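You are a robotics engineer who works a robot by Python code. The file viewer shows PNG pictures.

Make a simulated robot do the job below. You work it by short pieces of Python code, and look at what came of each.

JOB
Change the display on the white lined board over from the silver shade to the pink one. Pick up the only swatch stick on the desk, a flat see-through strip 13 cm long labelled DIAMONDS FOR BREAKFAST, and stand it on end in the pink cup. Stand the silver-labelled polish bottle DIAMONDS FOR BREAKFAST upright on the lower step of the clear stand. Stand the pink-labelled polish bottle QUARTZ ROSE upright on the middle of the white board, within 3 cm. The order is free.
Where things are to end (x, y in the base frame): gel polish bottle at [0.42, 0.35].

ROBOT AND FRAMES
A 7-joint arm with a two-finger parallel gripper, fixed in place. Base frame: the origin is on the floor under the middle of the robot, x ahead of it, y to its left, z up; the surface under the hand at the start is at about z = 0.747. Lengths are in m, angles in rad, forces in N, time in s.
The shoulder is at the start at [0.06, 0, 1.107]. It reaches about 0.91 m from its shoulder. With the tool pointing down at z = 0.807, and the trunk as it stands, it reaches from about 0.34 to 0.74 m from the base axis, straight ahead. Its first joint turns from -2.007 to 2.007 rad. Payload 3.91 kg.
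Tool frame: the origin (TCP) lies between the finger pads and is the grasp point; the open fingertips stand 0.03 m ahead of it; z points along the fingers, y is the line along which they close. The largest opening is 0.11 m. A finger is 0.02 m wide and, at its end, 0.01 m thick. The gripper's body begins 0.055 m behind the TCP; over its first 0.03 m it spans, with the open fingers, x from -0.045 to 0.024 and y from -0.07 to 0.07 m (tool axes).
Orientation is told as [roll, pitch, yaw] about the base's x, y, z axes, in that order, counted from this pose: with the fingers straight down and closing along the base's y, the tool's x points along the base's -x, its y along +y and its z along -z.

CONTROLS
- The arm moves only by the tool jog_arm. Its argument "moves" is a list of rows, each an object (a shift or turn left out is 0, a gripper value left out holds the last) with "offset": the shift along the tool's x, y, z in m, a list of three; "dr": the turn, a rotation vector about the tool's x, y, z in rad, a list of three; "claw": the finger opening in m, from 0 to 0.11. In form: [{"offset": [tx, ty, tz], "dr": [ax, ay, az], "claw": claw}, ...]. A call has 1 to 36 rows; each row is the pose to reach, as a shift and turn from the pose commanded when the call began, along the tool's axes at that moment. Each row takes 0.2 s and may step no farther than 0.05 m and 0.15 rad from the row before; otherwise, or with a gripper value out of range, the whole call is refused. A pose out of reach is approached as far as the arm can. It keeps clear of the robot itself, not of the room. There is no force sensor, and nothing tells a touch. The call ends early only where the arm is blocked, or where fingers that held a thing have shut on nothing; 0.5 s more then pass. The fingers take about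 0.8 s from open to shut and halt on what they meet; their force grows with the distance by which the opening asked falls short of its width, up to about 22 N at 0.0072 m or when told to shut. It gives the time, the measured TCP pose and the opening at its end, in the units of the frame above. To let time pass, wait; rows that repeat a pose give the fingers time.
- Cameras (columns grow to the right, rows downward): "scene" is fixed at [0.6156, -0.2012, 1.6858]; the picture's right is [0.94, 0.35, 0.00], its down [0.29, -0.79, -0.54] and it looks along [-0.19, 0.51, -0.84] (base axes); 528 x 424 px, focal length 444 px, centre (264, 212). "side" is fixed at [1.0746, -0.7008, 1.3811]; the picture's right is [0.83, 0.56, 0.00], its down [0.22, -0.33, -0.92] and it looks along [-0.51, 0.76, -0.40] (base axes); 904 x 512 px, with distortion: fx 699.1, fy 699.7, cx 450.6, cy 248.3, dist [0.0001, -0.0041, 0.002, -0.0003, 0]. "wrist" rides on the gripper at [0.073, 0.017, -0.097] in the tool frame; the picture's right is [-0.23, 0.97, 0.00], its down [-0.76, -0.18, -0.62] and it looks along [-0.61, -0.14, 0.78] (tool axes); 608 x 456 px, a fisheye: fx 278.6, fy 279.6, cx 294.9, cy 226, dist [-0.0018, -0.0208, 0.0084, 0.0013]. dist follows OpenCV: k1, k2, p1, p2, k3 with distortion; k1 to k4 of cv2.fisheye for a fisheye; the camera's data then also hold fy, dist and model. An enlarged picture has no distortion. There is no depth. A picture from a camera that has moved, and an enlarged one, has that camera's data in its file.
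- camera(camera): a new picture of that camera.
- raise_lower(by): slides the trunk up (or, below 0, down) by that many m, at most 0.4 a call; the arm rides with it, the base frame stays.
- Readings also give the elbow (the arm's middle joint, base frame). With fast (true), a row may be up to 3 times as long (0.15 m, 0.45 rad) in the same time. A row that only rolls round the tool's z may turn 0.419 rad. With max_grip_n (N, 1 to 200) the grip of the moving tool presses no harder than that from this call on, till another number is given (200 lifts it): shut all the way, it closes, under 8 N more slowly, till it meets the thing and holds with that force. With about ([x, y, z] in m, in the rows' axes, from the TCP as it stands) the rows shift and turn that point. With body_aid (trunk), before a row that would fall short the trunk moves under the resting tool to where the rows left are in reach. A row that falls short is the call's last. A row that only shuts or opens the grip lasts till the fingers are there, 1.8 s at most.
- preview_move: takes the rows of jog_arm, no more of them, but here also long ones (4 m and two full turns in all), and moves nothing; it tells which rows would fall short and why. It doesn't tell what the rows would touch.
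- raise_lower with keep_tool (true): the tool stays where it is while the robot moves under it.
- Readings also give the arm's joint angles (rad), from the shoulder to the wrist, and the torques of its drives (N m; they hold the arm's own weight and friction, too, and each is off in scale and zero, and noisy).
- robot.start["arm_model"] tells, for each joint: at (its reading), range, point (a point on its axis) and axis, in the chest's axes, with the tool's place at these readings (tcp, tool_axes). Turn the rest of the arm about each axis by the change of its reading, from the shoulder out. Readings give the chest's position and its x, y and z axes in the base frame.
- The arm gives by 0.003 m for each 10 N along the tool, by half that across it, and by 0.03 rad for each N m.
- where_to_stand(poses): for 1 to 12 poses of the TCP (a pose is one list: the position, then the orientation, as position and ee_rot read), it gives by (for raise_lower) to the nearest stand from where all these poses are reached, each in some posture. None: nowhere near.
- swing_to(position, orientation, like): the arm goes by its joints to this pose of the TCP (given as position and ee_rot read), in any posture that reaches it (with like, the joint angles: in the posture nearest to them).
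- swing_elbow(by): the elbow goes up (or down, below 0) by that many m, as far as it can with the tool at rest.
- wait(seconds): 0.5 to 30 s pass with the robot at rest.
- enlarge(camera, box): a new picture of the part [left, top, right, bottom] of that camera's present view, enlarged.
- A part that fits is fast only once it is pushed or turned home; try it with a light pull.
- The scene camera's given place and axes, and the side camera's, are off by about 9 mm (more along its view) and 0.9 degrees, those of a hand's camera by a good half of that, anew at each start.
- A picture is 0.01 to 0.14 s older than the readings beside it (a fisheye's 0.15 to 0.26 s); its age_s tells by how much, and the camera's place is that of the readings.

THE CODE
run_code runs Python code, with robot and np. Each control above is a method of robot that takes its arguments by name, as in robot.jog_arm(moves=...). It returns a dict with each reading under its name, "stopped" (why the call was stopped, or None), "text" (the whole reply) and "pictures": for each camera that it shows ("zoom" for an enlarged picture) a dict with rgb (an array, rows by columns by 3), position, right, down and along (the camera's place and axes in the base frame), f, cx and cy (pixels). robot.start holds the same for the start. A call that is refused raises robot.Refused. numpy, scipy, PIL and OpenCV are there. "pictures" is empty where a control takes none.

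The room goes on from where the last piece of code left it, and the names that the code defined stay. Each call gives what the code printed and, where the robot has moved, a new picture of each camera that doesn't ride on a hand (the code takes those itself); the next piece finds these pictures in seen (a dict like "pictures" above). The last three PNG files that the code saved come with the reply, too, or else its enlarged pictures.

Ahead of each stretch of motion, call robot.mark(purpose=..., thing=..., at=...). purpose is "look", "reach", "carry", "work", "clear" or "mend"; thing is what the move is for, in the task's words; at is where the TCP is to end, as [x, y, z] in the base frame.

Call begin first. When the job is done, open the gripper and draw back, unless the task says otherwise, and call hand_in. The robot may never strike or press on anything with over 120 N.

Request:
begin()

```text
The code runs in /workdir/runs/start0.
time: 0.0
position: [0.1085, 0.4724, 1.0373]
ee_rot: [0.001, -0.001, 0.003]
finger_gap: 0.1101
joint angles: [-1.435, 0.508, 0.047, 1.819, -0.031, 0.815, 1.496]
joint torques: [0.44, -18.33, 0.94, -7.13, 0.31, 0.12, -0.07]
elbow: [0.0874, 0.219, 1.4297]
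trunk travel left (down, up): [-0.692, 0.298]
chest position: [0.0003, 0.0007, 1.1068]
chest axes: [[1.0, 0.0004, -0.0001], [-0.0004, 1.0, -0.0001], [0.0001, 0.0001, 1.0]]
at 0 s; pictures: scene, side
```

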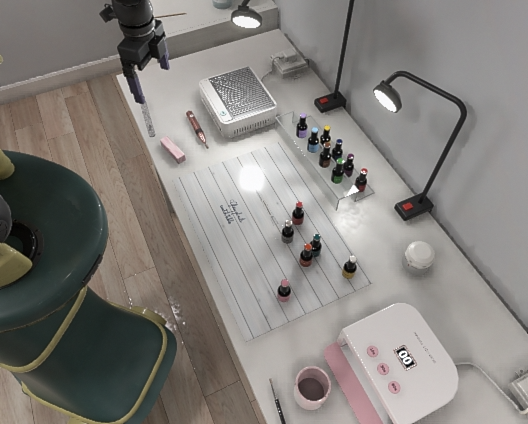

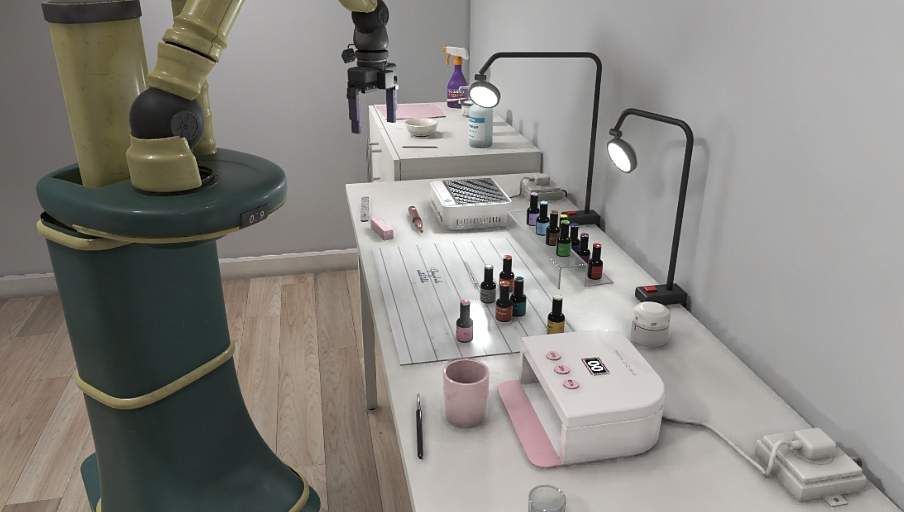

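```python
import numpy as np, cv2
from PIL import Image
print(robot.start.keys())
print(robot.start["arm_model"])
for k,v in robot.start["pictures"].items():
    print(k,{a:b for a,b in v.items() if a!='rgb'})
def save(p,name): Image.fromarray(np.asarray(p['rgb']).astype(np.uint8)).save(name)
z1=robot.enlarge(camera="scene",box=[240,180,380,320])['pictures']['zoom']; save(z1,'a.png')
print({a:b for a,b in z1.items() if a!='rgb'}, z1['rgb'].shape)
z2=robot.enlarge(camera="side",box=[430,230,590,360])['pictures']['zoom']; save(z2,'b.png')
z3=robot.enlarge(camera="side",box=[490,170,630,300])['pictures']['zoom']; save(z3,'c.png')
```

```text
dict_keys(['stopped', 'text', 'time', 'position', 'ee_rot', 'finger_gap', 'joint angles', 'joint torques', 'elbow', 'trunk travel left (down, up)', 'chest position', 'chest axes', 'pictures', 'arm_model'])
{'at': [-1.43396, 0.50841, 0.04643, 1.81811, -0.03124, 0.81559, 1.4954], 'range': [[-1.95477, 1.95477], [-0.31416, 2.70526], [-2.56563, 2.56563], [0.03491, 2.56563], [-2.86234, 2.86234], [-2.00713, 2.00713], [-3.00197, 3.00197]], 'point': [[0.0599, -0.0001, -0.0998], [0.0599, -0.0002, 0.0002], [0.0676, 0.056, 0.102], [0.0884, 0.2198, 0.3214], [0.097, 0.3177, 0.2804], [0.1085, 0.4716, 0.1352], [0.1086, 0.4716, 0.0652]], 'axis': [[0.0001, 0.0001, -1.0], [-0.9906, 0.1365, -0.0001], [0.0664, 0.4821, 0.8736], [-0.9951, 0.0962, 0.0225], [0.0547, 0.7262, -0.6853], [-0.9972, 0.0749, -0.0002], [0.0002, 0.0002, -1.0]], 'slides': [False, False, False, False, False, False, False], 'tcp': [0.1086, 0.4716, -0.0698], 'tool_axes': [[-1.0, -0.0005, -0.0002], [-0.0005, 1.0, 0.0002], [0.0002, 0.0002, -1.0]]}
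scene {'position': array([ 0.6156, -0.2012,  1.6858]), 'right': array([0.9367, 0.3501, 0.    ]), 'down': array([ 0.2941, -0.787 , -0.5424]), 'along': array([-0.1899,  0.5081, -0.8401]), 'f': 443.5, 'cx': 264.0, 'cy': 212.0, 'age_s': 0.115}
wrist {'position': array([0.0363, 0.4886, 1.1329]), 'right': array([0.2252, 0.9743, 0.0011]), 'down': array([ 0.7619, -0.1768,  0.623 ]), 'along': array([ 0.6074, -0.1395, -0.7821]), 'f': 278.6, 'cx': 294.9, 'cy': 226.0, 'fy': 279.6, 'dist': array([-0.0018, -0.0208,  0.0084,  0.0013]), 'model': 'fisheye', 'age_s': 0.181}
side {'position': array([ 1.0746, -0.7008,  1.3811]), 'right': array([0.8316, 0.5554, 0.    ]), 'down': array([ 0.2206, -0.3303, -0.9177]), 'along': array([-0.5097,  0.7632, -0.3972]), 'f': 699.1, 'cx': 450.6, 'cy': 248.3, 'fy': 699.7, 'dist': array([ 0.0001, -0.0041,  0.002 , -0.0003,  0.    ]), 'model': 'radial', 'age_s': 0.075}
{'position': array([ 0.6156, -0.2012,  1.6858]), 'right': array([0.9367, 0.3501, 0.    ]), 'down': array([ 0.2941, -0.787 , -0.5424]), 'along': array([-0.1899,  0.5081, -0.8401]), 'f': 1343.3, 'cx': 124.7, 'cy': 96.9, 'age_s': 0.115} (424, 528, 3)
at 0 s; pictures: a.png, b.png, c.png
```

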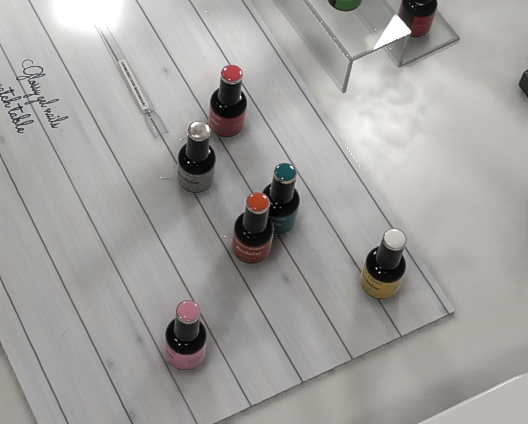

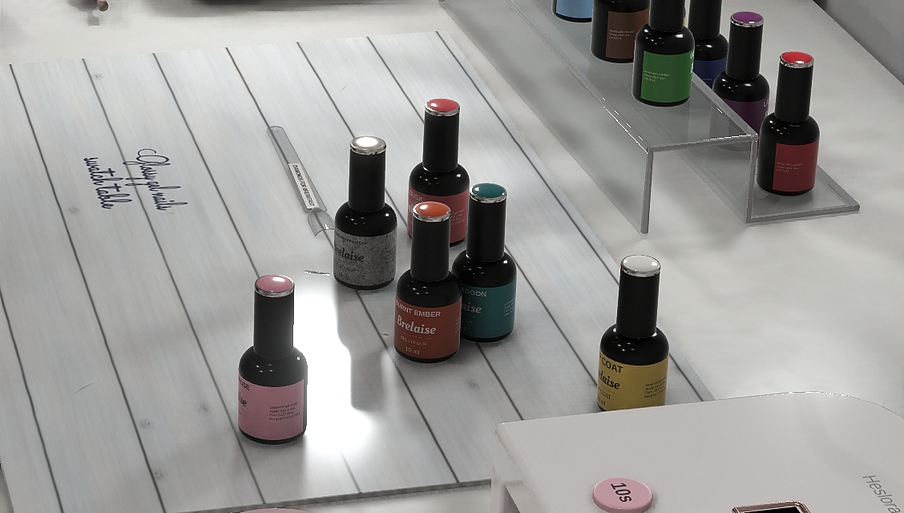

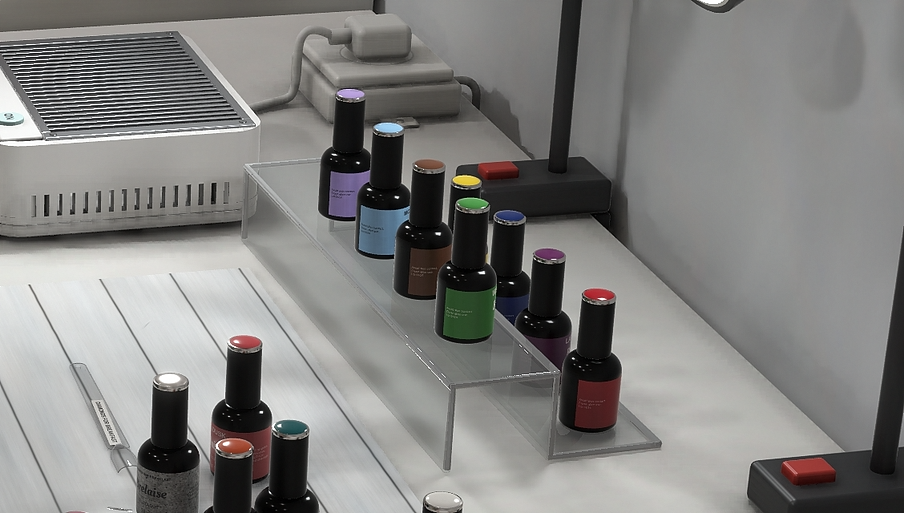

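```python
Z={}
def zoom(cam,box,name):
    z=robot.enlarge(camera=cam,box=box)['pictures']['zoom']; Z[name]=z
    im=Image.fromarray(np.asarray(z['rgb']).astype(np.uint8))
    if im.width<700: im=im.resize((im.width*2,im.height*2),Image.BICUBIC)
    im.save(name+'.png'); return z
zoom("scene",[265,100,395,215],'s_stand')
zoom("scene",[160,130,390,350],'s_board')
w=robot.camera(camera='wrist')['pictures']['wrist']; Z['w0']=w
Image.fromarray(w['rgb']).resize((1216,912),Image.BICUBIC).save('w0.png')
```

```text
at 0 s; pictures: s_stand.png, s_board.png, w0.png
```

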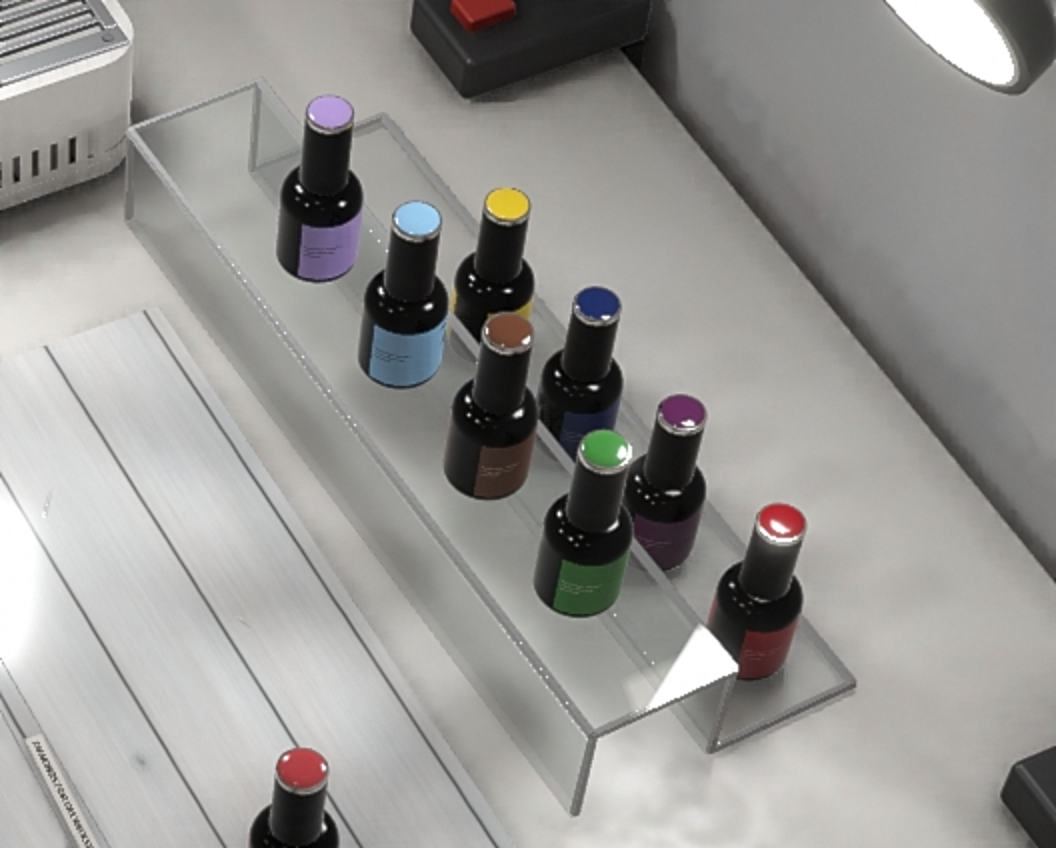

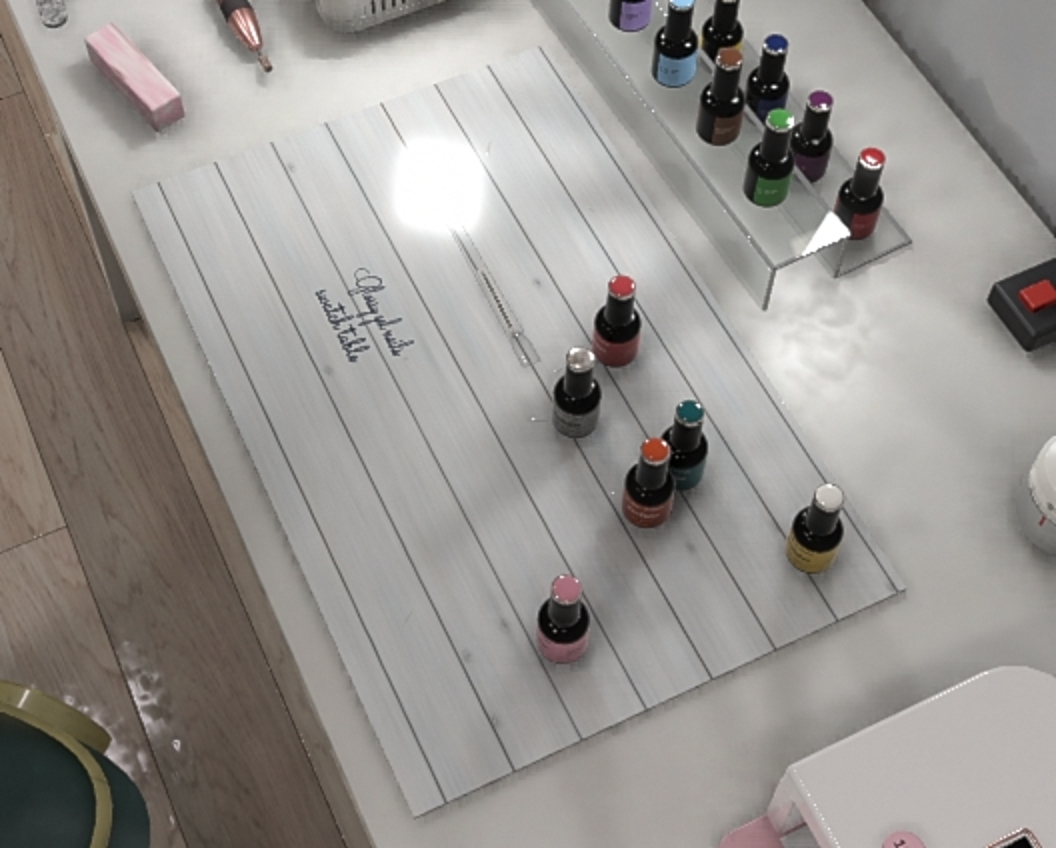

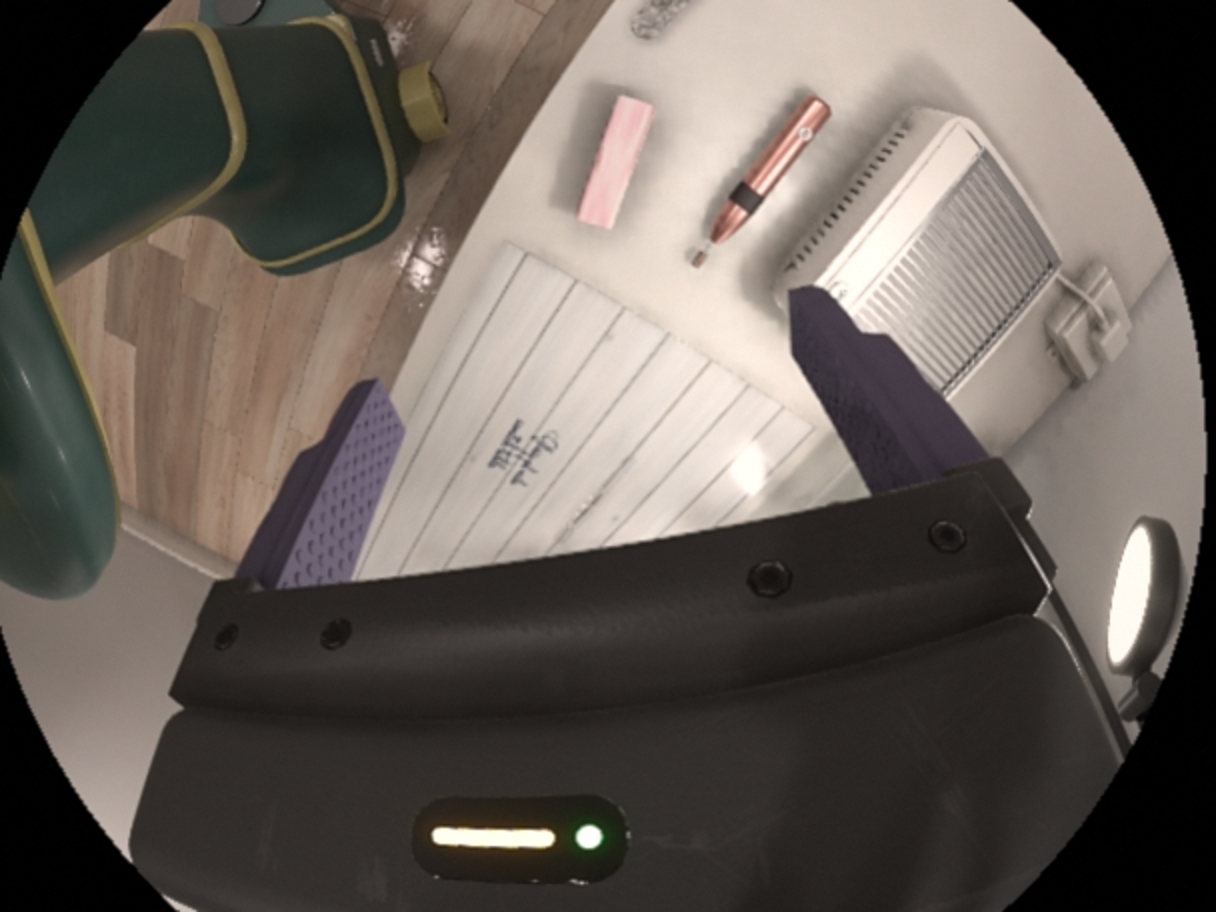

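```python
def ray(c,u,v):
    fx=c['f']; fy=c.get('fy',fx)
    K=np.array([[fx,0,c['cx']],[0,fy,c['cy']],[0,0,1.]])
    pt=np.array([[[u,v]]],float)
    if c.get('model')=='fisheye':
        x,y=(u-c['cx'])/fx,(v-c['cy'])/fy
        td=np.hypot(x,y); k=c['dist']; t=td
        for _ in range(30):
            t-= (t*(1+k[0]*t**2+k[1]*t**4+k[2]*t**6+k[3]*t**8)-td)/(1+3*k[0]*t**2+5*k[1]*t**4+7*k[2]*t**6+9*k[3]*t**8)
        s=np.sin(t)/max(td,1e-9)
        d=x*s*np.array(c['right'])+y*s*np.array(c['down'])+np.cos(t)*np.array(c['along'])
        return np.array(c['position'],float),d/np.linalg.norm(d)
    elif 'dist' in c and c['dist'] is not None:
        x,y=cv2.undistortPoints(pt,K,np.array(c['dist'],float))[0,0]
    else:
        x,y=(u-c['cx'])/fx,(v-c['cy'])/fy
    d=x*np.array(c['right'])+y*np.array(c['down'])+np.array(c['along'])
    return np.array(c['position'],float),d/np.linalg.norm(d)
def proj(c,P):
    P=np.asarray(P,float)-np.array(c['position'])
    x,y,z=P@np.array(c['right']),P@np.array(c['down']),P@np.array(c['along'])
    fx=c['f']; fy=c.get('fy',fx)
    if c.get('model')=='fisheye':
        r=np.hypot(x,y); t=np.arctan2(r,z); k=c['dist']
        td=t*(1+k[0]*t**2+k[1]*t**4+k[2]*t**6+k[3]*t**8)
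        return np.stack([c['cx']+fx*td*x/r,c['cy']+fy*td*y/r],-1)
    x=x/z;y=y/z
    if c.get('dist') is not None:
        k1,k2,p1,p2,k3=c['dist']; r2=x*x+y*y; a=1+k1*r2+k2*r2**2+k3*r2**3
        x,y=x*a+2*p1*x*y+p2*(r2+2*x*x), y*a+p1*(r2+2*y*y)+2*p2*x*y
    return np.stack([c['cx']+fx*x,c['cy']+fy*y],-1)
def onz(c,u,v,z):
    o,d=ray(c,u,v); return o+d*(z-o[2])/d[2]
def tri(*obs):
    A=np.zeros((3,3));b=np.zeros(3);R=[]
    for c,u,v in obs:
        o,d=ray(c,u,v); M=np.eye(3)-np.outer(d,d); A+=M;b+=M@o;R.append((o,M))
    P=np.linalg.solve(A,b)
    return P,[round(float(np.linalg.norm(M@(P-o))),4) for o,M in R]
np.set_printoptions(precision=4,suppress=True)
zoom("side",[360,220,580,380],'d_board')
zoom("side",[420,340,520,440],'d_cup')
zoom("scene",[275,350,355,420],'s_cup')
for n in Z: print(n,Z[n]['f'],Z[n]['cx'],Z[n]['cy'],Z[n]['rgb'].shape)
```

```text
s_stand 1635.3 20.7 412.9 (424, 528, 3)
s_board 854.8 242.8 158.0 (424, 528, 3)
w0 278.6 294.9 226.0 (456, 608, 3)
d_board 2244.3 389.6 90.9 (513, 904, 3)
d_cup 3598.4 352.1 -471.3 (513, 904, 3)
s_cup 2686.6 -44.9 -835.9 (424, 528, 3)
at 0 s; pictures: d_board.png, d_cup.png, s_cup.png
```

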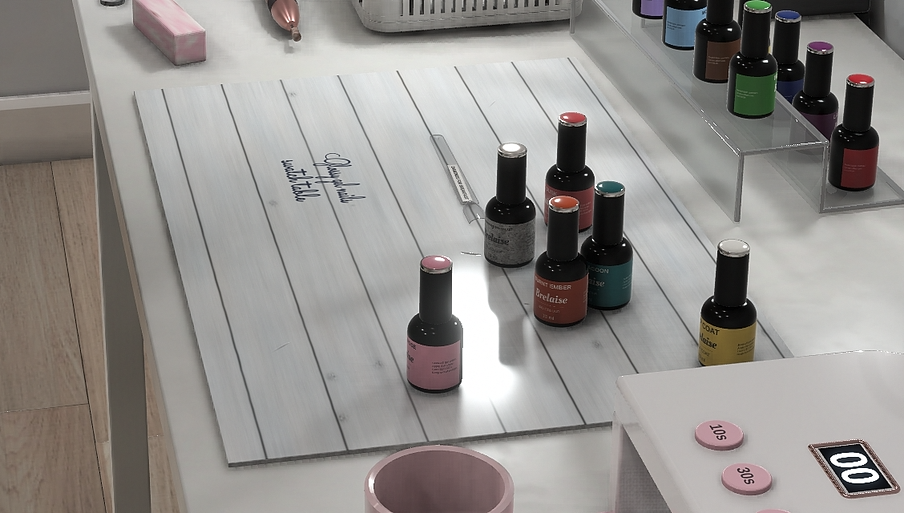

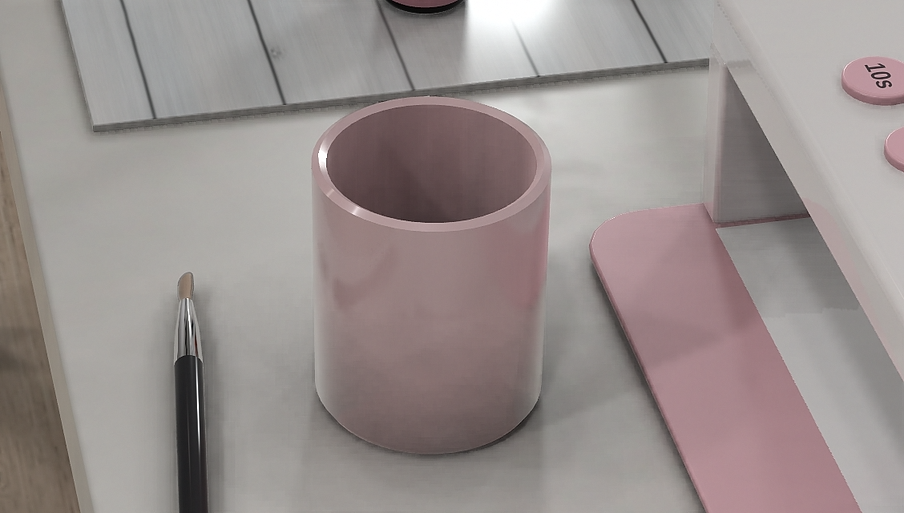

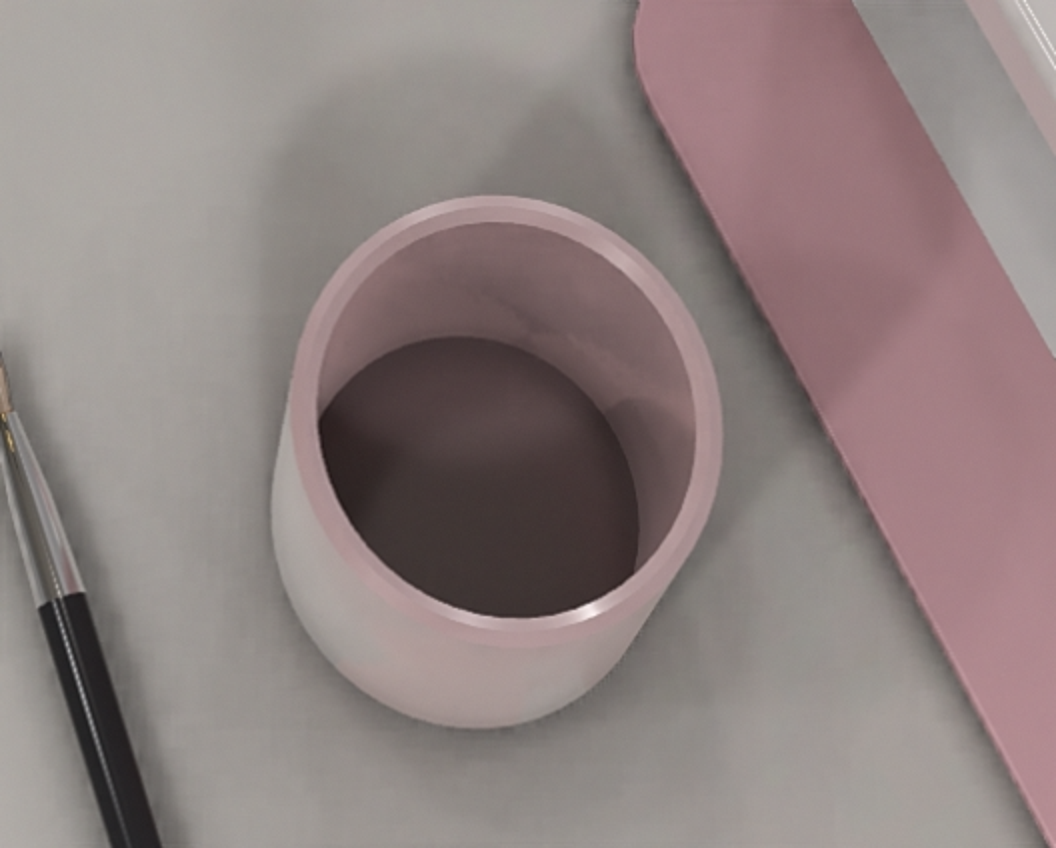

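```python
Z['a']=z1;Z['b']=z2;Z['c']=z3
def O(n,u,v):
    s=2 if Z[n]['rgb'].shape[1]<700 and n!='a' else 1
    return (Z[n],u/s,v/s)
pts={
'pink':[('a',188,311),('b',274,284)],
'silver':[('a',199,130),('b',367,143)],
'red':[('a',232,73),('b',442,105)],
'teal':[('a',284.5,172),('b',488,190)],
'orange':[('a',258,202),('b',432,210)],
'white':[('a',394,239),('b',640,264)],
'b_farleft':[('s_board',133,190),('d_board',135,91),('w0',508,241)],
'b_farright':[('s_board',543,46),('d_board',575,57),('w0',815,430)],
'b_nearleft':[('s_board',415,815),('d_board',228,464)],
'lilac':[('s_stand',329,111),('c',350,94)],
'lblue':[('s_stand',416,217),('c',388,128)],
'brown':[('s_stand',508,329),('c',429,164)],
'green':[('s_stand',604,449),('c',472,204)],
'yellow':[('s_stand',507,203),('c',466,181)],
'blue':[('s_stand',597,303),('c',509,216)],
'purple':[('s_stand',682,412),('c',549,254)],
'red2':[('s_stand',782,521),('c',599,295)],
'st_top_nearL':[('s_stand',593,738),('c',452,386)],
'st_top_nearR':[('s_stand',736,669),('c',557,372)],
'st_bot_nearL':[('s_stand',576,813),('c',447,469)],
'st_bot_nearM':[('s_stand',712,752),('c',551,459)],
'st_low_nearR':[('s_stand',856,682),('c',661,442)],
'st_top_farL':[('s_stand',129,130),('c',246,166)],
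'cup':[('s_cup',507,418),('d_cup',432,162)],
}
P={}
for k,v in pts.items():
    P[k],r=tri(*[O(*x) for x in v]); print(k,P[k],r)
for k,(u,v) in dict(fl=(133,190),fr=(543,46),nl=(415,815),nr=(905,590)).items(): print(k,onz(*O('s_board',u,v),0.75))
```

```text
pink [0.5259 0.1626 0.8422] [0.0005, 0.0005]
silver [0.4874 0.3011 0.8435] [0.0012, 0.0012]
red [0.4947 0.358  0.8433] [0.0015, 0.0015]
teal [0.5567 0.29   0.8423] [0.0015, 0.0015]
orange [0.5457 0.2597 0.842 ] [0.001, 0.001]
white [0.6437 0.2656 0.8408] [0.001, 0.001]
b_farleft [0.1339 0.3951 0.7482] [0.0153, 0.012, 0.0114]
b_farright [0.3555 0.6162 0.7505] [0.0147, 0.0096, 0.0074]
b_nearleft [0.4846 0.04   0.772 ] [0.0005, 0.0005]
lilac [0.4283 0.5858 0.8897] [0.0032, 0.0032]
lblue [0.4696 0.5503 0.8888] [0.0029, 0.0029]
brown [0.5114 0.5141 0.8884] [0.0027, 0.0027]
green [0.5531 0.4773 0.8874] [0.0024, 0.0024]
yellow [0.4894 0.6101 0.8441] [0.0032, 0.0032]
blue [0.5308 0.5762 0.8437] [0.0028, 0.0028]
purple [0.57   0.5395 0.8434] [0.0027, 0.0027]
red2 [0.6118 0.5066 0.8422] [0.0022, 0.0022]
st_top_nearL [0.5752 0.4196 0.8167] [0.002, 0.002]
st_top_nearR [0.6116 0.4617 0.8174] [0.0017, 0.0017]
st_bot_nearL [0.5756 0.42   0.7719] [0.0018, 0.0018]
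st_bot_nearM [0.6122 0.4612 0.7703] [0.002, 0.002]
st_low_nearR [0.6515 0.5056 0.7721] [0.0022, 0.0022]
st_top_farL [0.3466 0.6193 0.8206] [0.0035, 0.0035]
cup [ 0.6382 -0.008   0.8418] [0.0004, 0.0004]
fl [0.1422 0.3764 0.75  ]
fr [0.3614 0.5978 0.75  ]
nl [0.4818 0.0462 0.75  ]
nr [0.7035 0.2711 0.75  ]
at 0 s; pictures: none, as the robot has not moved
```

```python
zoom("scene",[105,30,193,115],'s_grip')
zoom("side",[330,60,420,145],'d_grip')
from scipy.spatial.transform import Rotation as Rot
R0=np.diag([-1.,1,-1])
def Rof(r): return Rot.from_euler('xyz',r['ee_rot']).as_matrix()@R0
st=robot.start
Rt=Rof(st); pt=np.array(st['position'])
for n in ['s_grip','d_grip','w0']:
    s=2 if n!='d_grip' else 1
    for sy in(-1,1):
        print(n,sy,[ (proj(Z[n],pt+Rt@np.array([sx*0.01,sy*(0.055+t),0.03]))*s).round(1).tolist() for sx in(-1,1) for t in (0,0.01)])
zoom("side",[450,245,510,305],'d_stick')
```

```text
s_grip -1 [[550.1, 617.8], [528.4, 647.4], [470.0, 596.2], [448.0, 625.5]]
s_grip 1 [[774.2, 311.6], [793.4, 285.3], [697.6, 292.2], [717.1, 266.2]]
d_grip -1 [[416.1, 464.4], [397.8, 470.4], [372.6, 456.6], [354.2, 462.5]]
d_grip 1 [[605.1, 402.5], [621.2, 397.2], [562.7, 395.6], [579.0, 390.4]]
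w0 -1 [[416.5, 442.0], [387.7, 448.2], [388.7, 385.9], [359.0, 393.8]]
w0 1 [[797.3, 368.4], [831.0, 362.7], [794.6, 301.6], [830.5, 296.2]]
at 0 s; pictures: s_grip.png, d_grip.png, d_stick.png
```

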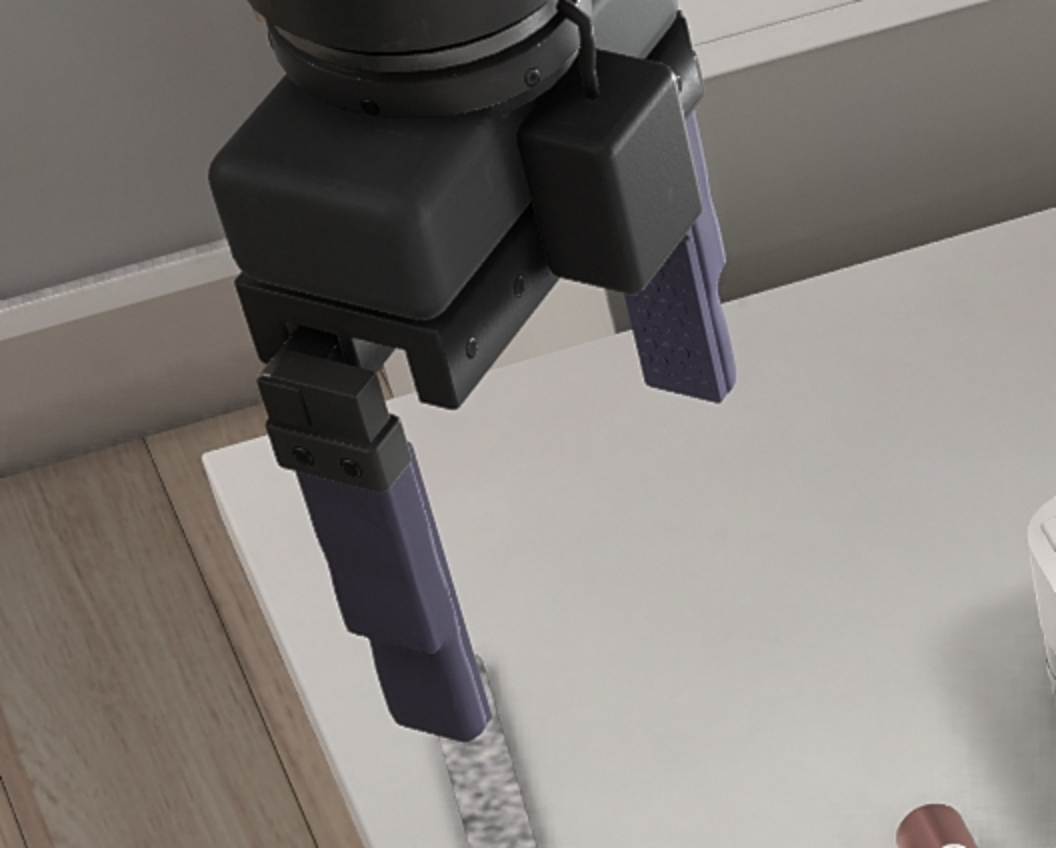

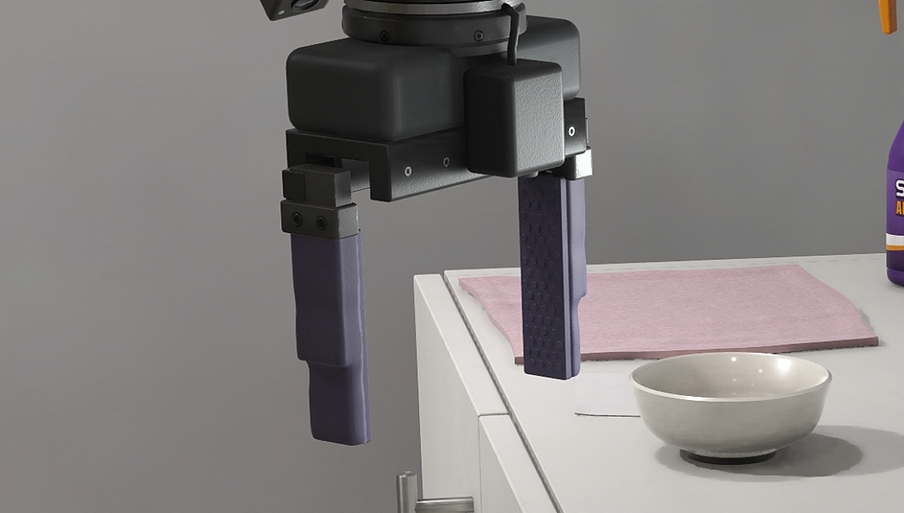

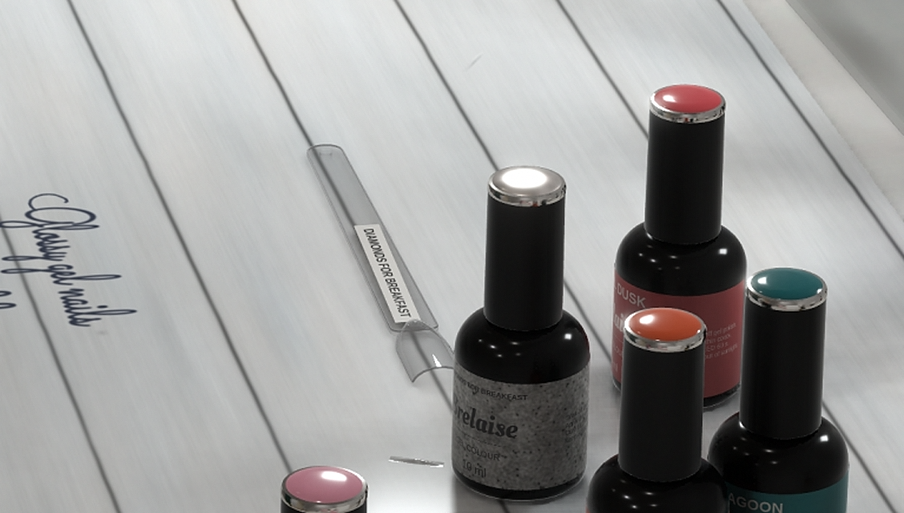

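```python
zoom("wrist",[230,100,430,280],'w0_board')
zoom("wrist",[170,130,430,230],'w0_fing')
zoom("scene",[165,130,290,215],'s_far')
for n in ['w0_board','w0_fing']: print({a:b for a,b in Z[n].items() if a!='rgb'})
```

```text
{'position': array([0.0363, 0.4886, 1.1329]), 'right': array([0.2252, 0.9743, 0.0011]), 'down': array([ 0.7619, -0.1768,  0.623 ]), 'along': array([ 0.6074, -0.1395, -0.7821]), 'f': 732.7, 'cx': 187.2, 'cy': 421.1, 'age_s': 0.181}
{'position': array([0.0363, 0.4886, 1.1329]), 'right': array([0.2252, 0.9743, 0.0011]), 'down': array([ 0.7619, -0.1768,  0.623 ]), 'along': array([ 0.6074, -0.1395, -0.7821]), 'f': 574.6, 'cx': 289.6, 'cy': 411.9, 'age_s': 0.181}
at 0 s; pictures: w0_board.png, w0_fing.png, s_far.png
```

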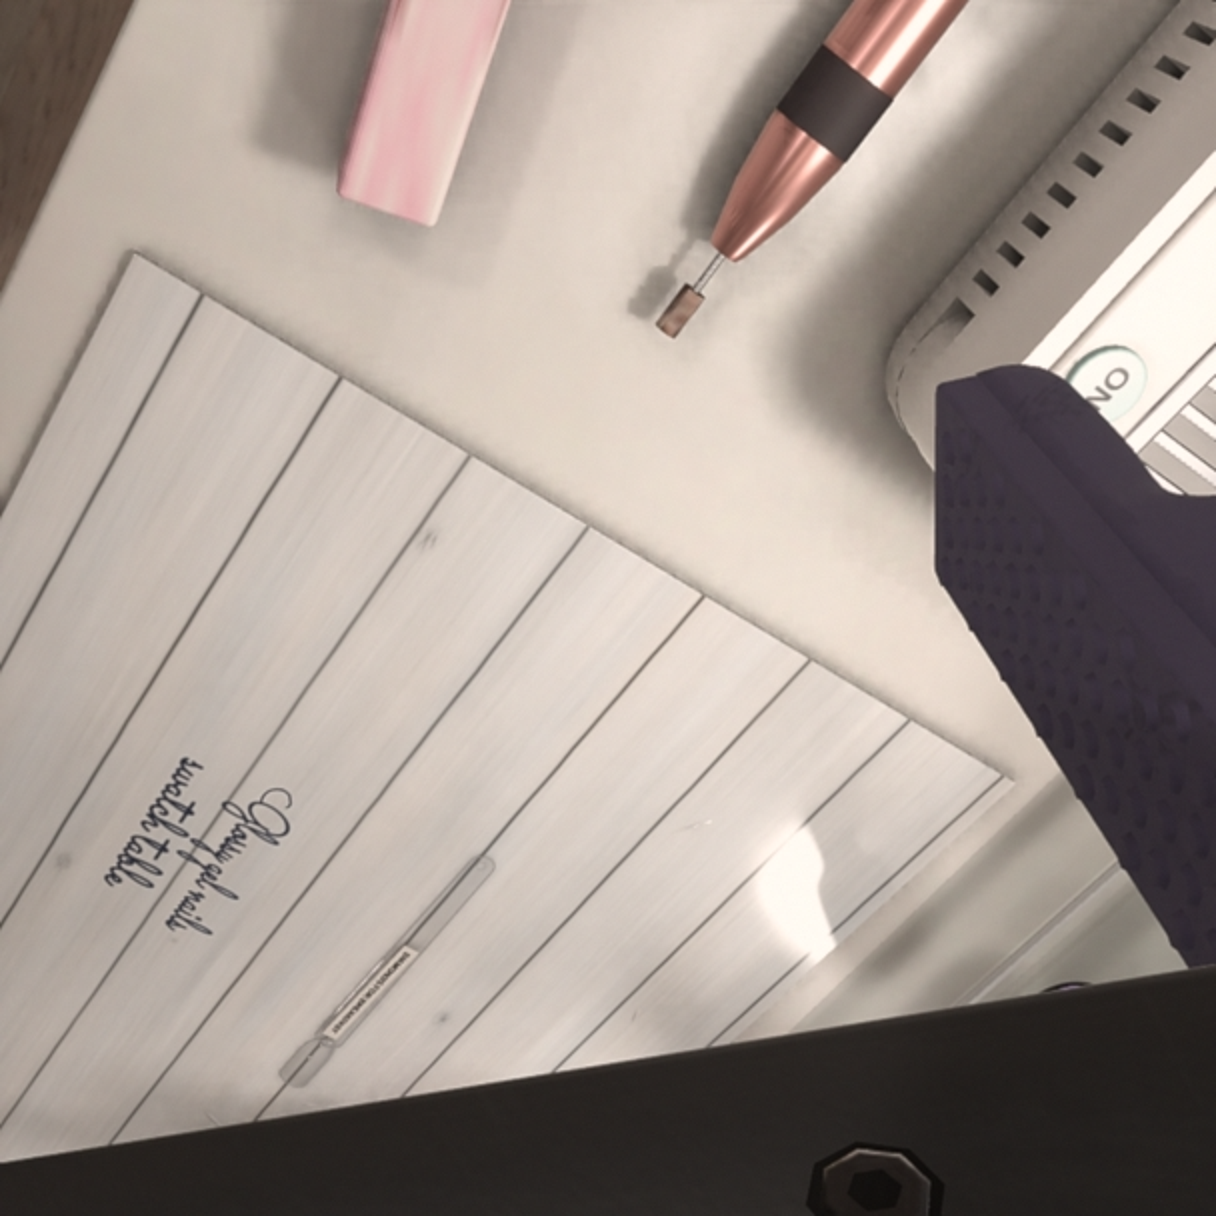

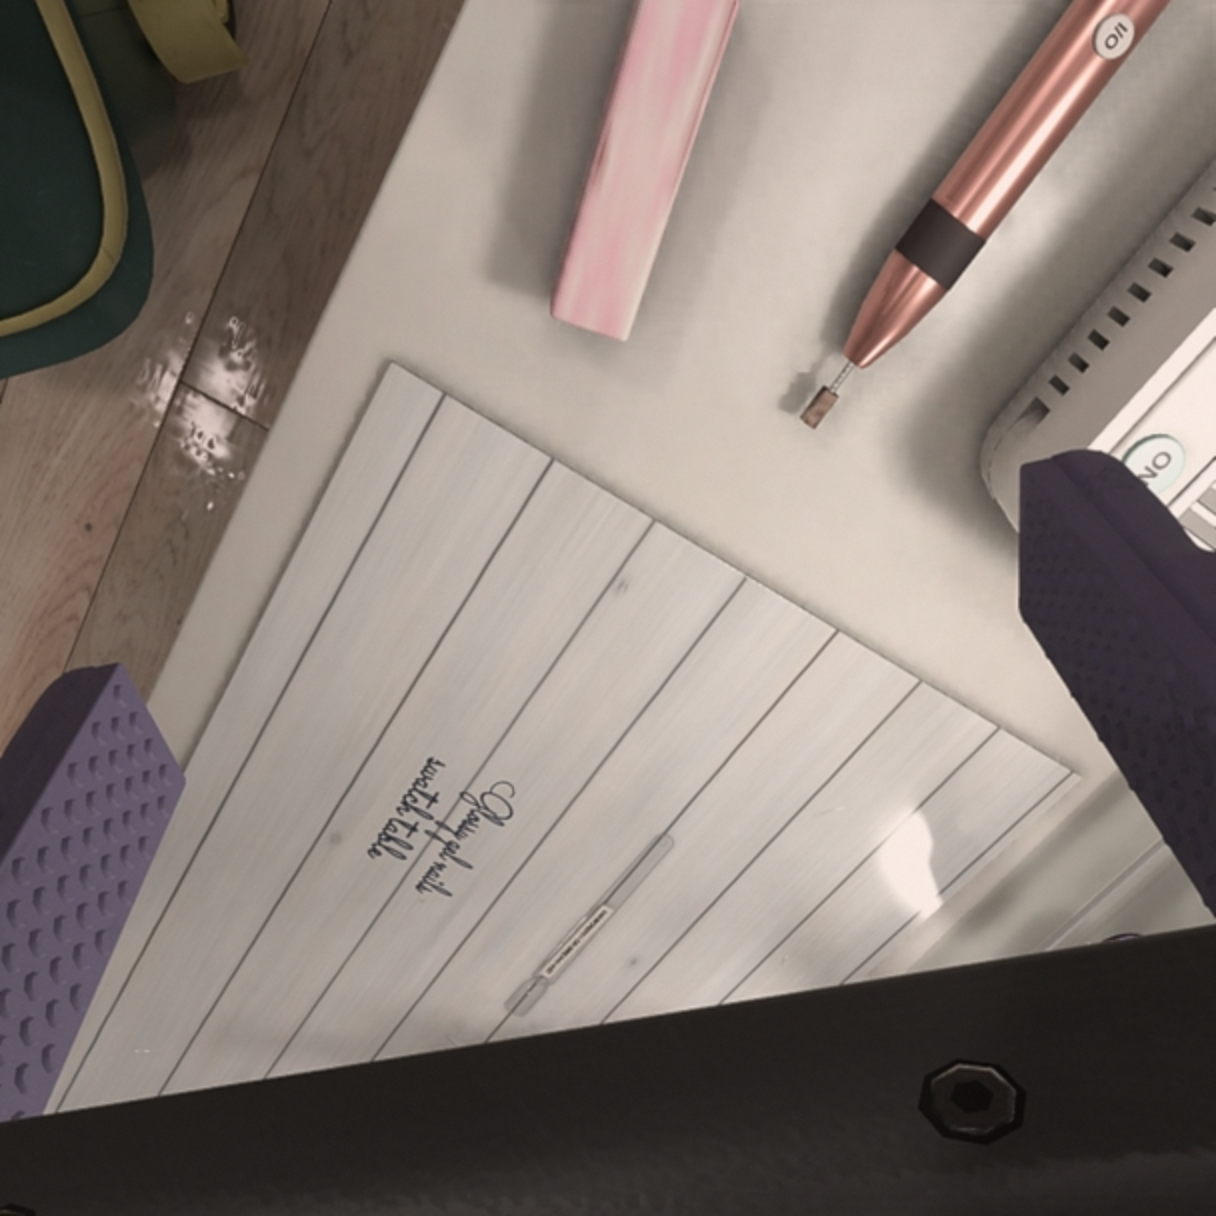

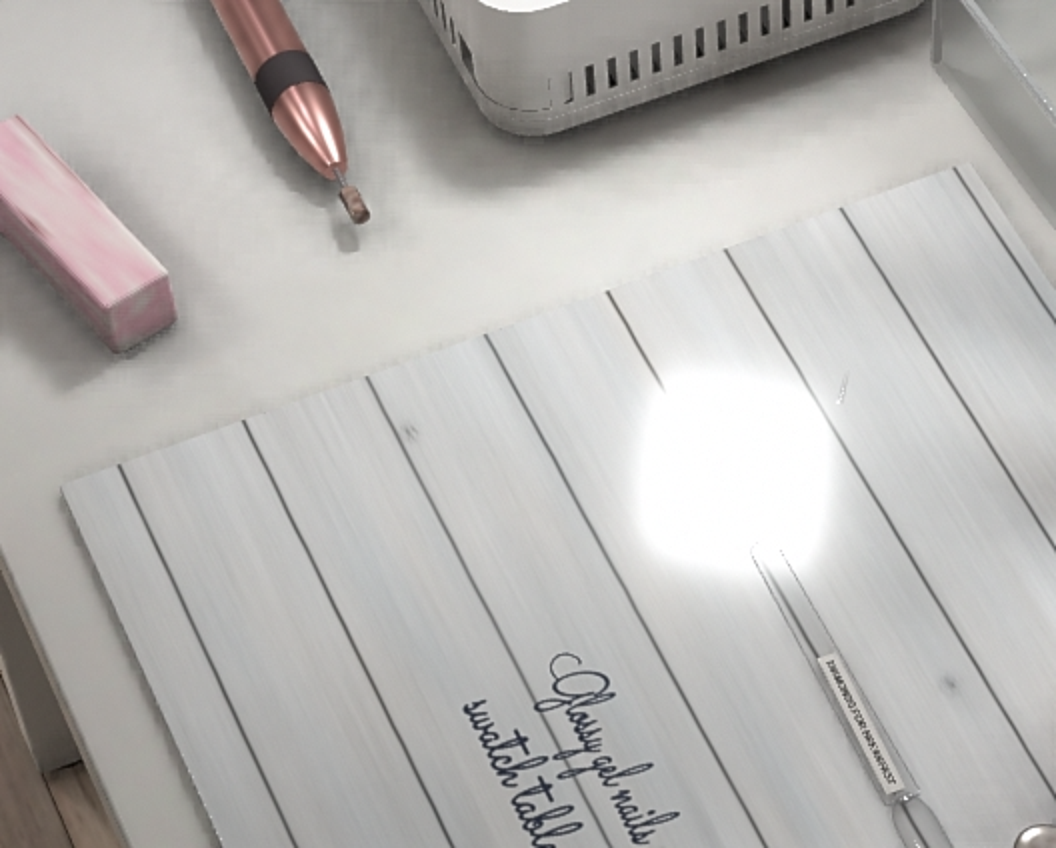

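```python
from scipy.optimize import least_squares
def camof(n):
    p=np.array(Z[n]['position'])
    if np.linalg.norm(p-[0.6156,-0.2012,1.6858])<1e-3: return 0
    if np.linalg.norm(p-[1.0746,-0.7008,1.3811])<1e-3: return 1
    return 2
CAL=np.zeros((3,6))
def fix(c,e):
    A=np.stack([c['right'],c['down'],c['along']],1)
    U,_,Vt=np.linalg.svd(A); A=U@Vt
    B=A@Rot.from_rotvec(e[3:]).as_matrix()
    d={k:v for k,v in c.items() if k!='rgb'}
    d.update(position=np.array(c['position'])+A@e[:3],right=B[:,0],down=B[:,1],along=B[:,2]); return d
def sc(n): return 2 if Z[n]['rgb'].shape[1]<700 and n!='a' else 1
def C(n): return fix(Z[n],CAL[camof(n)])
def O(n,u,v): return (C(n),u/sc(n),v/sc(n))
pts['b_farleft']=[('s_far',61,488),('d_board',135,91),('w0_board',135,251)]
pts['b_farright']=[('s_far',968,164),('d_board',575,57),('w0_board',1014,781)]
L=[((119,465),(162,89),(203,295)),((244,421),(221,85),(341,378)),((366,377),(281,80),(470,456)),((486,335),(339,76),(588,528)),((608,292),(398,71),(704,596)),((725,250),(456,67),(811,660)),((840,209),(512,62),(910,719)),((955,168),(568,58),(1003,776))]
for i,(a,b,c) in enumerate(L): pts['b_l%d'%i]=[('s_far',*a),('d_board',*b),('w0_board',*c)]
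pts['b_knot1']=[('s_far',410,432),('w0_board',429,540)]
pts['b_knot2']=[('s_far',951,684),('w0_board',443,1018)]
for i,(a,b) in enumerate([((445,802),(267,460)),((513,770),(348,451)),((581,739),(427,442))]): pts['b_n%d'%i]=[('s_board',*a),('d_board',*b)]
pts['bit']=[('s_far',355,204),('w0_board',680,310),('d_board',296,35)]
pts['lab_far']=[('s_far',827,654),('w0_board',408,949),('d_stick',368,224)]
known=[]
def tp(r,x,y,z): return np.array(r['position'])+Rof(r)@np.array([x,y,z])
known+=[('s_grip',721,403,tp(st,-.01,.055,.03)),('s_grip',646,385,tp(st,.01,.055,.03)),('s_grip',493,716,tp(st,-.01,-.055,.03)),
('d_grip',566,380,tp(st,-.01,.055,.03)),('d_grip',524.5,373,tp(st,.01,.055,.03)),('d_grip',371,441,tp(st,-.01,-.055,.03)),
('w0_fing',186,780,tp(st,-.01,-.055,.03)),('w0_fing',120,662,tp(st,.01,-.055,.03)),('w0_fing',1019,610,tp(st,-.01,.055,.03)),('w0_fing',1021,465,tp(st,.01,.055,.03))]
def bundle(zb_prior=(0.75,0.005),verbose=True):
    global CAL,P,ZB
    names=list(pts)
    X0=np.array([tri(*[O(*x) for x in pts[k]])[0] for k in names])
    def res(x):
        cal=x[:18].reshape(3,6); zb=x[18]; X=x[19:].reshape(-1,3); r=[]
        cs={}
        def cc(n):
            if n not in cs: cs[n]=fix(Z[n],cal[camof(n)])
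            return cs[n]
        for k,Xk in zip(names,X):
            for n,u,v in pts[k]:
                c=cc(n); dist=np.linalg.norm(Xk-c['position'])
                r+=list((proj(c,Xk)-np.array([u,v])/sc(n))/c['f']*dist/0.0006)
            if k.startswith('b_'): r.append((Xk[2]-zb)/0.0003)
        for n,u,v,Xk in known:
            c=cc(n); dist=np.linalg.norm(Xk-c['position'])
            r+=list((proj(c,Xk)-np.array([u,v])/sc(n))/c['f']*dist/0.001)
        for i,(a,b) in enumerate([(0.007,0.012),(0.007,0.012),(0.004,0.007)]):
            r+=list(cal[i,:3]/np.array([a,a,a*1.5]))+list(cal[i,3:]/b)
        r.append((zb-zb_prior[0])/zb_prior[1])
        return np.array(r)
    s=least_squares(res,np.r_[CAL.ravel(),0.75,X0.ravel()],x_scale=0.01)
    CAL=s.x[:18].reshape(3,6); ZB=s.x[18]; P=dict(zip(names,s.x[19:].reshape(-1,3)))
    cov=np.linalg.inv(s.jac.T@s.jac); sd=np.sqrt(np.diag(cov))
    print('rms',np.sqrt(np.mean(s.fun**2)),'max',np.abs(s.fun).max(),'zb',ZB,sd[18]);print(CAL)
    if verbose:
        for i,k in enumerate(names): print(k,P[k],sd[19+3*i:22+3*i],tri(*[O(*x) for x in pts[k]])[1])
    for n,u,v,Xk in known: print(n,(proj(C(n),Xk)*sc(n)-[u,v]).round(1),end='; ')
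bundle()
print()
cs=[onz(*O('s_board',u,v),ZB) for u,v in [(133,190),(543,46),(905,590),(415,815)]]
print(cs,np.mean(cs,0),[np.linalg.norm(cs[i]-cs[i-1]) for i in range(4)])
```

```text
rms 0.3784591138364413 max 1.3026673026614748 zb 0.7498571797301372 0.001406814273023395
[[ 0.0012 -0.0058  0.0097  0.0152  0.0066  0.0099]
 [ 0.0047 -0.0005  0.0094 -0.0043  0.0063 -0.0025]
 [ 0.0009  0.0026  0.0008 -0.0025  0.0076  0.0026]]
pink [0.521  0.1942 0.8227] [0.0021 0.0021 0.0016] [0.0001, 0.0001]
silver [0.4821 0.3378 0.8232] [0.0019 0.0019 0.0016] [0.0001, 0.0001]
red [0.49   0.3965 0.8229] [0.0019 0.002  0.0016] [0.0002, 0.0002]
teal [0.5534 0.3247 0.8231] [0.0021 0.0021 0.0016] [0.0004, 0.0004]
orange [0.542  0.2938 0.8226] [0.0021 0.002  0.0016] [0.0001, 0.0001]
white [0.6426 0.2977 0.8229] [0.0025 0.0022 0.0016] [0.0003, 0.0003]
b_farleft [0.1388 0.4072 0.7498] [0.0009 0.001  0.0014] [0.0006, 0.0005, 0.0003]
b_farright [0.3629 0.6328 0.7498] [0.0014 0.0018 0.0014] [0.0003, 0.0004, 0.0003]
b_nearleft [0.4772 0.0703 0.7498] [0.0022 0.0022 0.0014] [0.0008, 0.0008]
lilac [0.4223 0.6348 0.869 ] [0.0017 0.0023 0.0015] [0.0001, 0.0001]
lblue [0.4651 0.5962 0.869 ] [0.0018 0.0023 0.0015] [0.0001, 0.0001]
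brown [0.5083 0.5571 0.8694] [0.0019 0.0023 0.0015] [0.0, 0.0]
green [0.5512 0.5176 0.8693] [0.002  0.0023 0.0016] [0.0001, 0.0001]
yellow [0.4857 0.6588 0.8229] [0.0019 0.0025 0.0017] [0.0001, 0.0001]
blue [0.5284 0.6219 0.8234] [0.002  0.0025 0.0017] [0.0002, 0.0002]
purple [0.5687 0.5825 0.8238] [0.0021 0.0025 0.0017] [0.0, 0.0]
red2 [0.6116 0.5471 0.8234] [0.0023 0.0025 0.0017] [0.0002, 0.0002]
st_top_nearL [0.5733 0.4587 0.7966] [0.0022 0.0022 0.0017] [0.0001, 0.0001]
st_top_nearR [0.611  0.5012 0.7979] [0.0023 0.0024 0.0018] [0.0003, 0.0003]
st_bot_nearL [0.5734 0.4601 0.7501] [0.0022 0.0022 0.0019] [0.0, 0.0]
st_bot_nearM [0.6114 0.5018 0.749 ] [0.0024 0.0023 0.0019] [0.0, 0.0]
st_low_nearR [0.6522 0.5466 0.7515] [0.0025 0.0025 0.0019] [0.0, 0.0]
st_top_farL [0.3366 0.6744 0.7953] [0.0015 0.0023 0.0017] [0.0, 0.0]
cup [0.6346 0.0178 0.8237] [0.0028 0.0026 0.0016] [0.0001, 0.0001]
b_l0 [0.1526 0.4208 0.7499] [0.0009 0.001  0.0014] [0.0001, 0.0003, 0.0004]
b_l1 [0.182  0.4503 0.7498] [0.0009 0.001  0.0014] [0.0001, 0.0005, 0.0004]
b_l2 [0.2115 0.4801 0.7499] [0.0009 0.0011 0.0014] [0.0003, 0.0001, 0.0002]
b_l3 [0.2409 0.5092 0.7499] [0.001  0.0012 0.0014] [0.0003, 0.0003, 0.0001]
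b_l4 [0.2709 0.5397 0.7498] [0.0011 0.0013 0.0014] [0.0002, 0.0002, 0.0001]
b_l5 [0.3006 0.5697 0.7498] [0.0012 0.0014 0.0014] [0.0004, 0.0003, 0.0001]
b_l6 [0.3298 0.5994 0.7498] [0.0013 0.0016 0.0014] [0.0003, 0.0003, 0.0001]
b_l7 [0.3596 0.6291 0.7499] [0.0014 0.0018 0.0014] [0.0002, 0.0002, 0.0]
b_knot1 [0.2339 0.464  0.7499] [0.001  0.0011 0.0014] [0.0002, 0.0002]
b_knot2 [0.4265 0.43   0.7499] [0.0017 0.0016 0.0014] [0.0001, 0.0001]
b_n0 [0.4908 0.0833 0.7498] [0.0022 0.0021 0.0014] [0.0002, 0.0002]
b_n1 [0.5202 0.113  0.7498] [0.0023 0.0021 0.0014] [0.0003, 0.0003]
b_n2 [0.5498 0.1425 0.7499] [0.0023 0.0021 0.0014] [0.0002, 0.0002]
bit [0.1817 0.54   0.7575] [0.0009 0.0011 0.0015] [0.0005, 0.0002, 0.0003]
lab_far [0.3878 0.4255 0.7527] [0.0015 0.0015 0.0015] [0.0004, 0.0007, 0.0003]
s_grip [-0.7  1. ]; s_grip [-3.   0.2]; s_grip [ 2.4 -2.6]; d_grip [-0.7 -0.3]; d_grip [-1.8 -0.4]; d_grip [2.7 0.2]; w0_fing [4.8 1.6]; w0_fing [ 2.4 -4.5]; w0_fing [-2.3  6.6]; w0_fing [-3.1 -2.3]; 
[array([0.1389, 0.409 , 0.7499]), array([0.3617, 0.6309, 0.7499]), array([0.7021, 0.294 , 0.7499]), array([0.4777, 0.0708, 0.7499])] [0.4201 0.3512 0.7499] [np.float64(0.47867739311266466), np.float64(0.3144084198313058), np.float64(0.478930260551033), np.float64(0.3164474208720999)]
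at 0 s; pictures: none, as the robot has not moved
```

```python
zoom("side",[320,0,430,140],'d_hand')
zoom("side",[410,30,710,260],'d_obs')
zoom("scene",[190,0,420,170],'s_obs')
```

```text
at 0 s; pictures: d_hand.png, d_obs.png, s_obs.png
```

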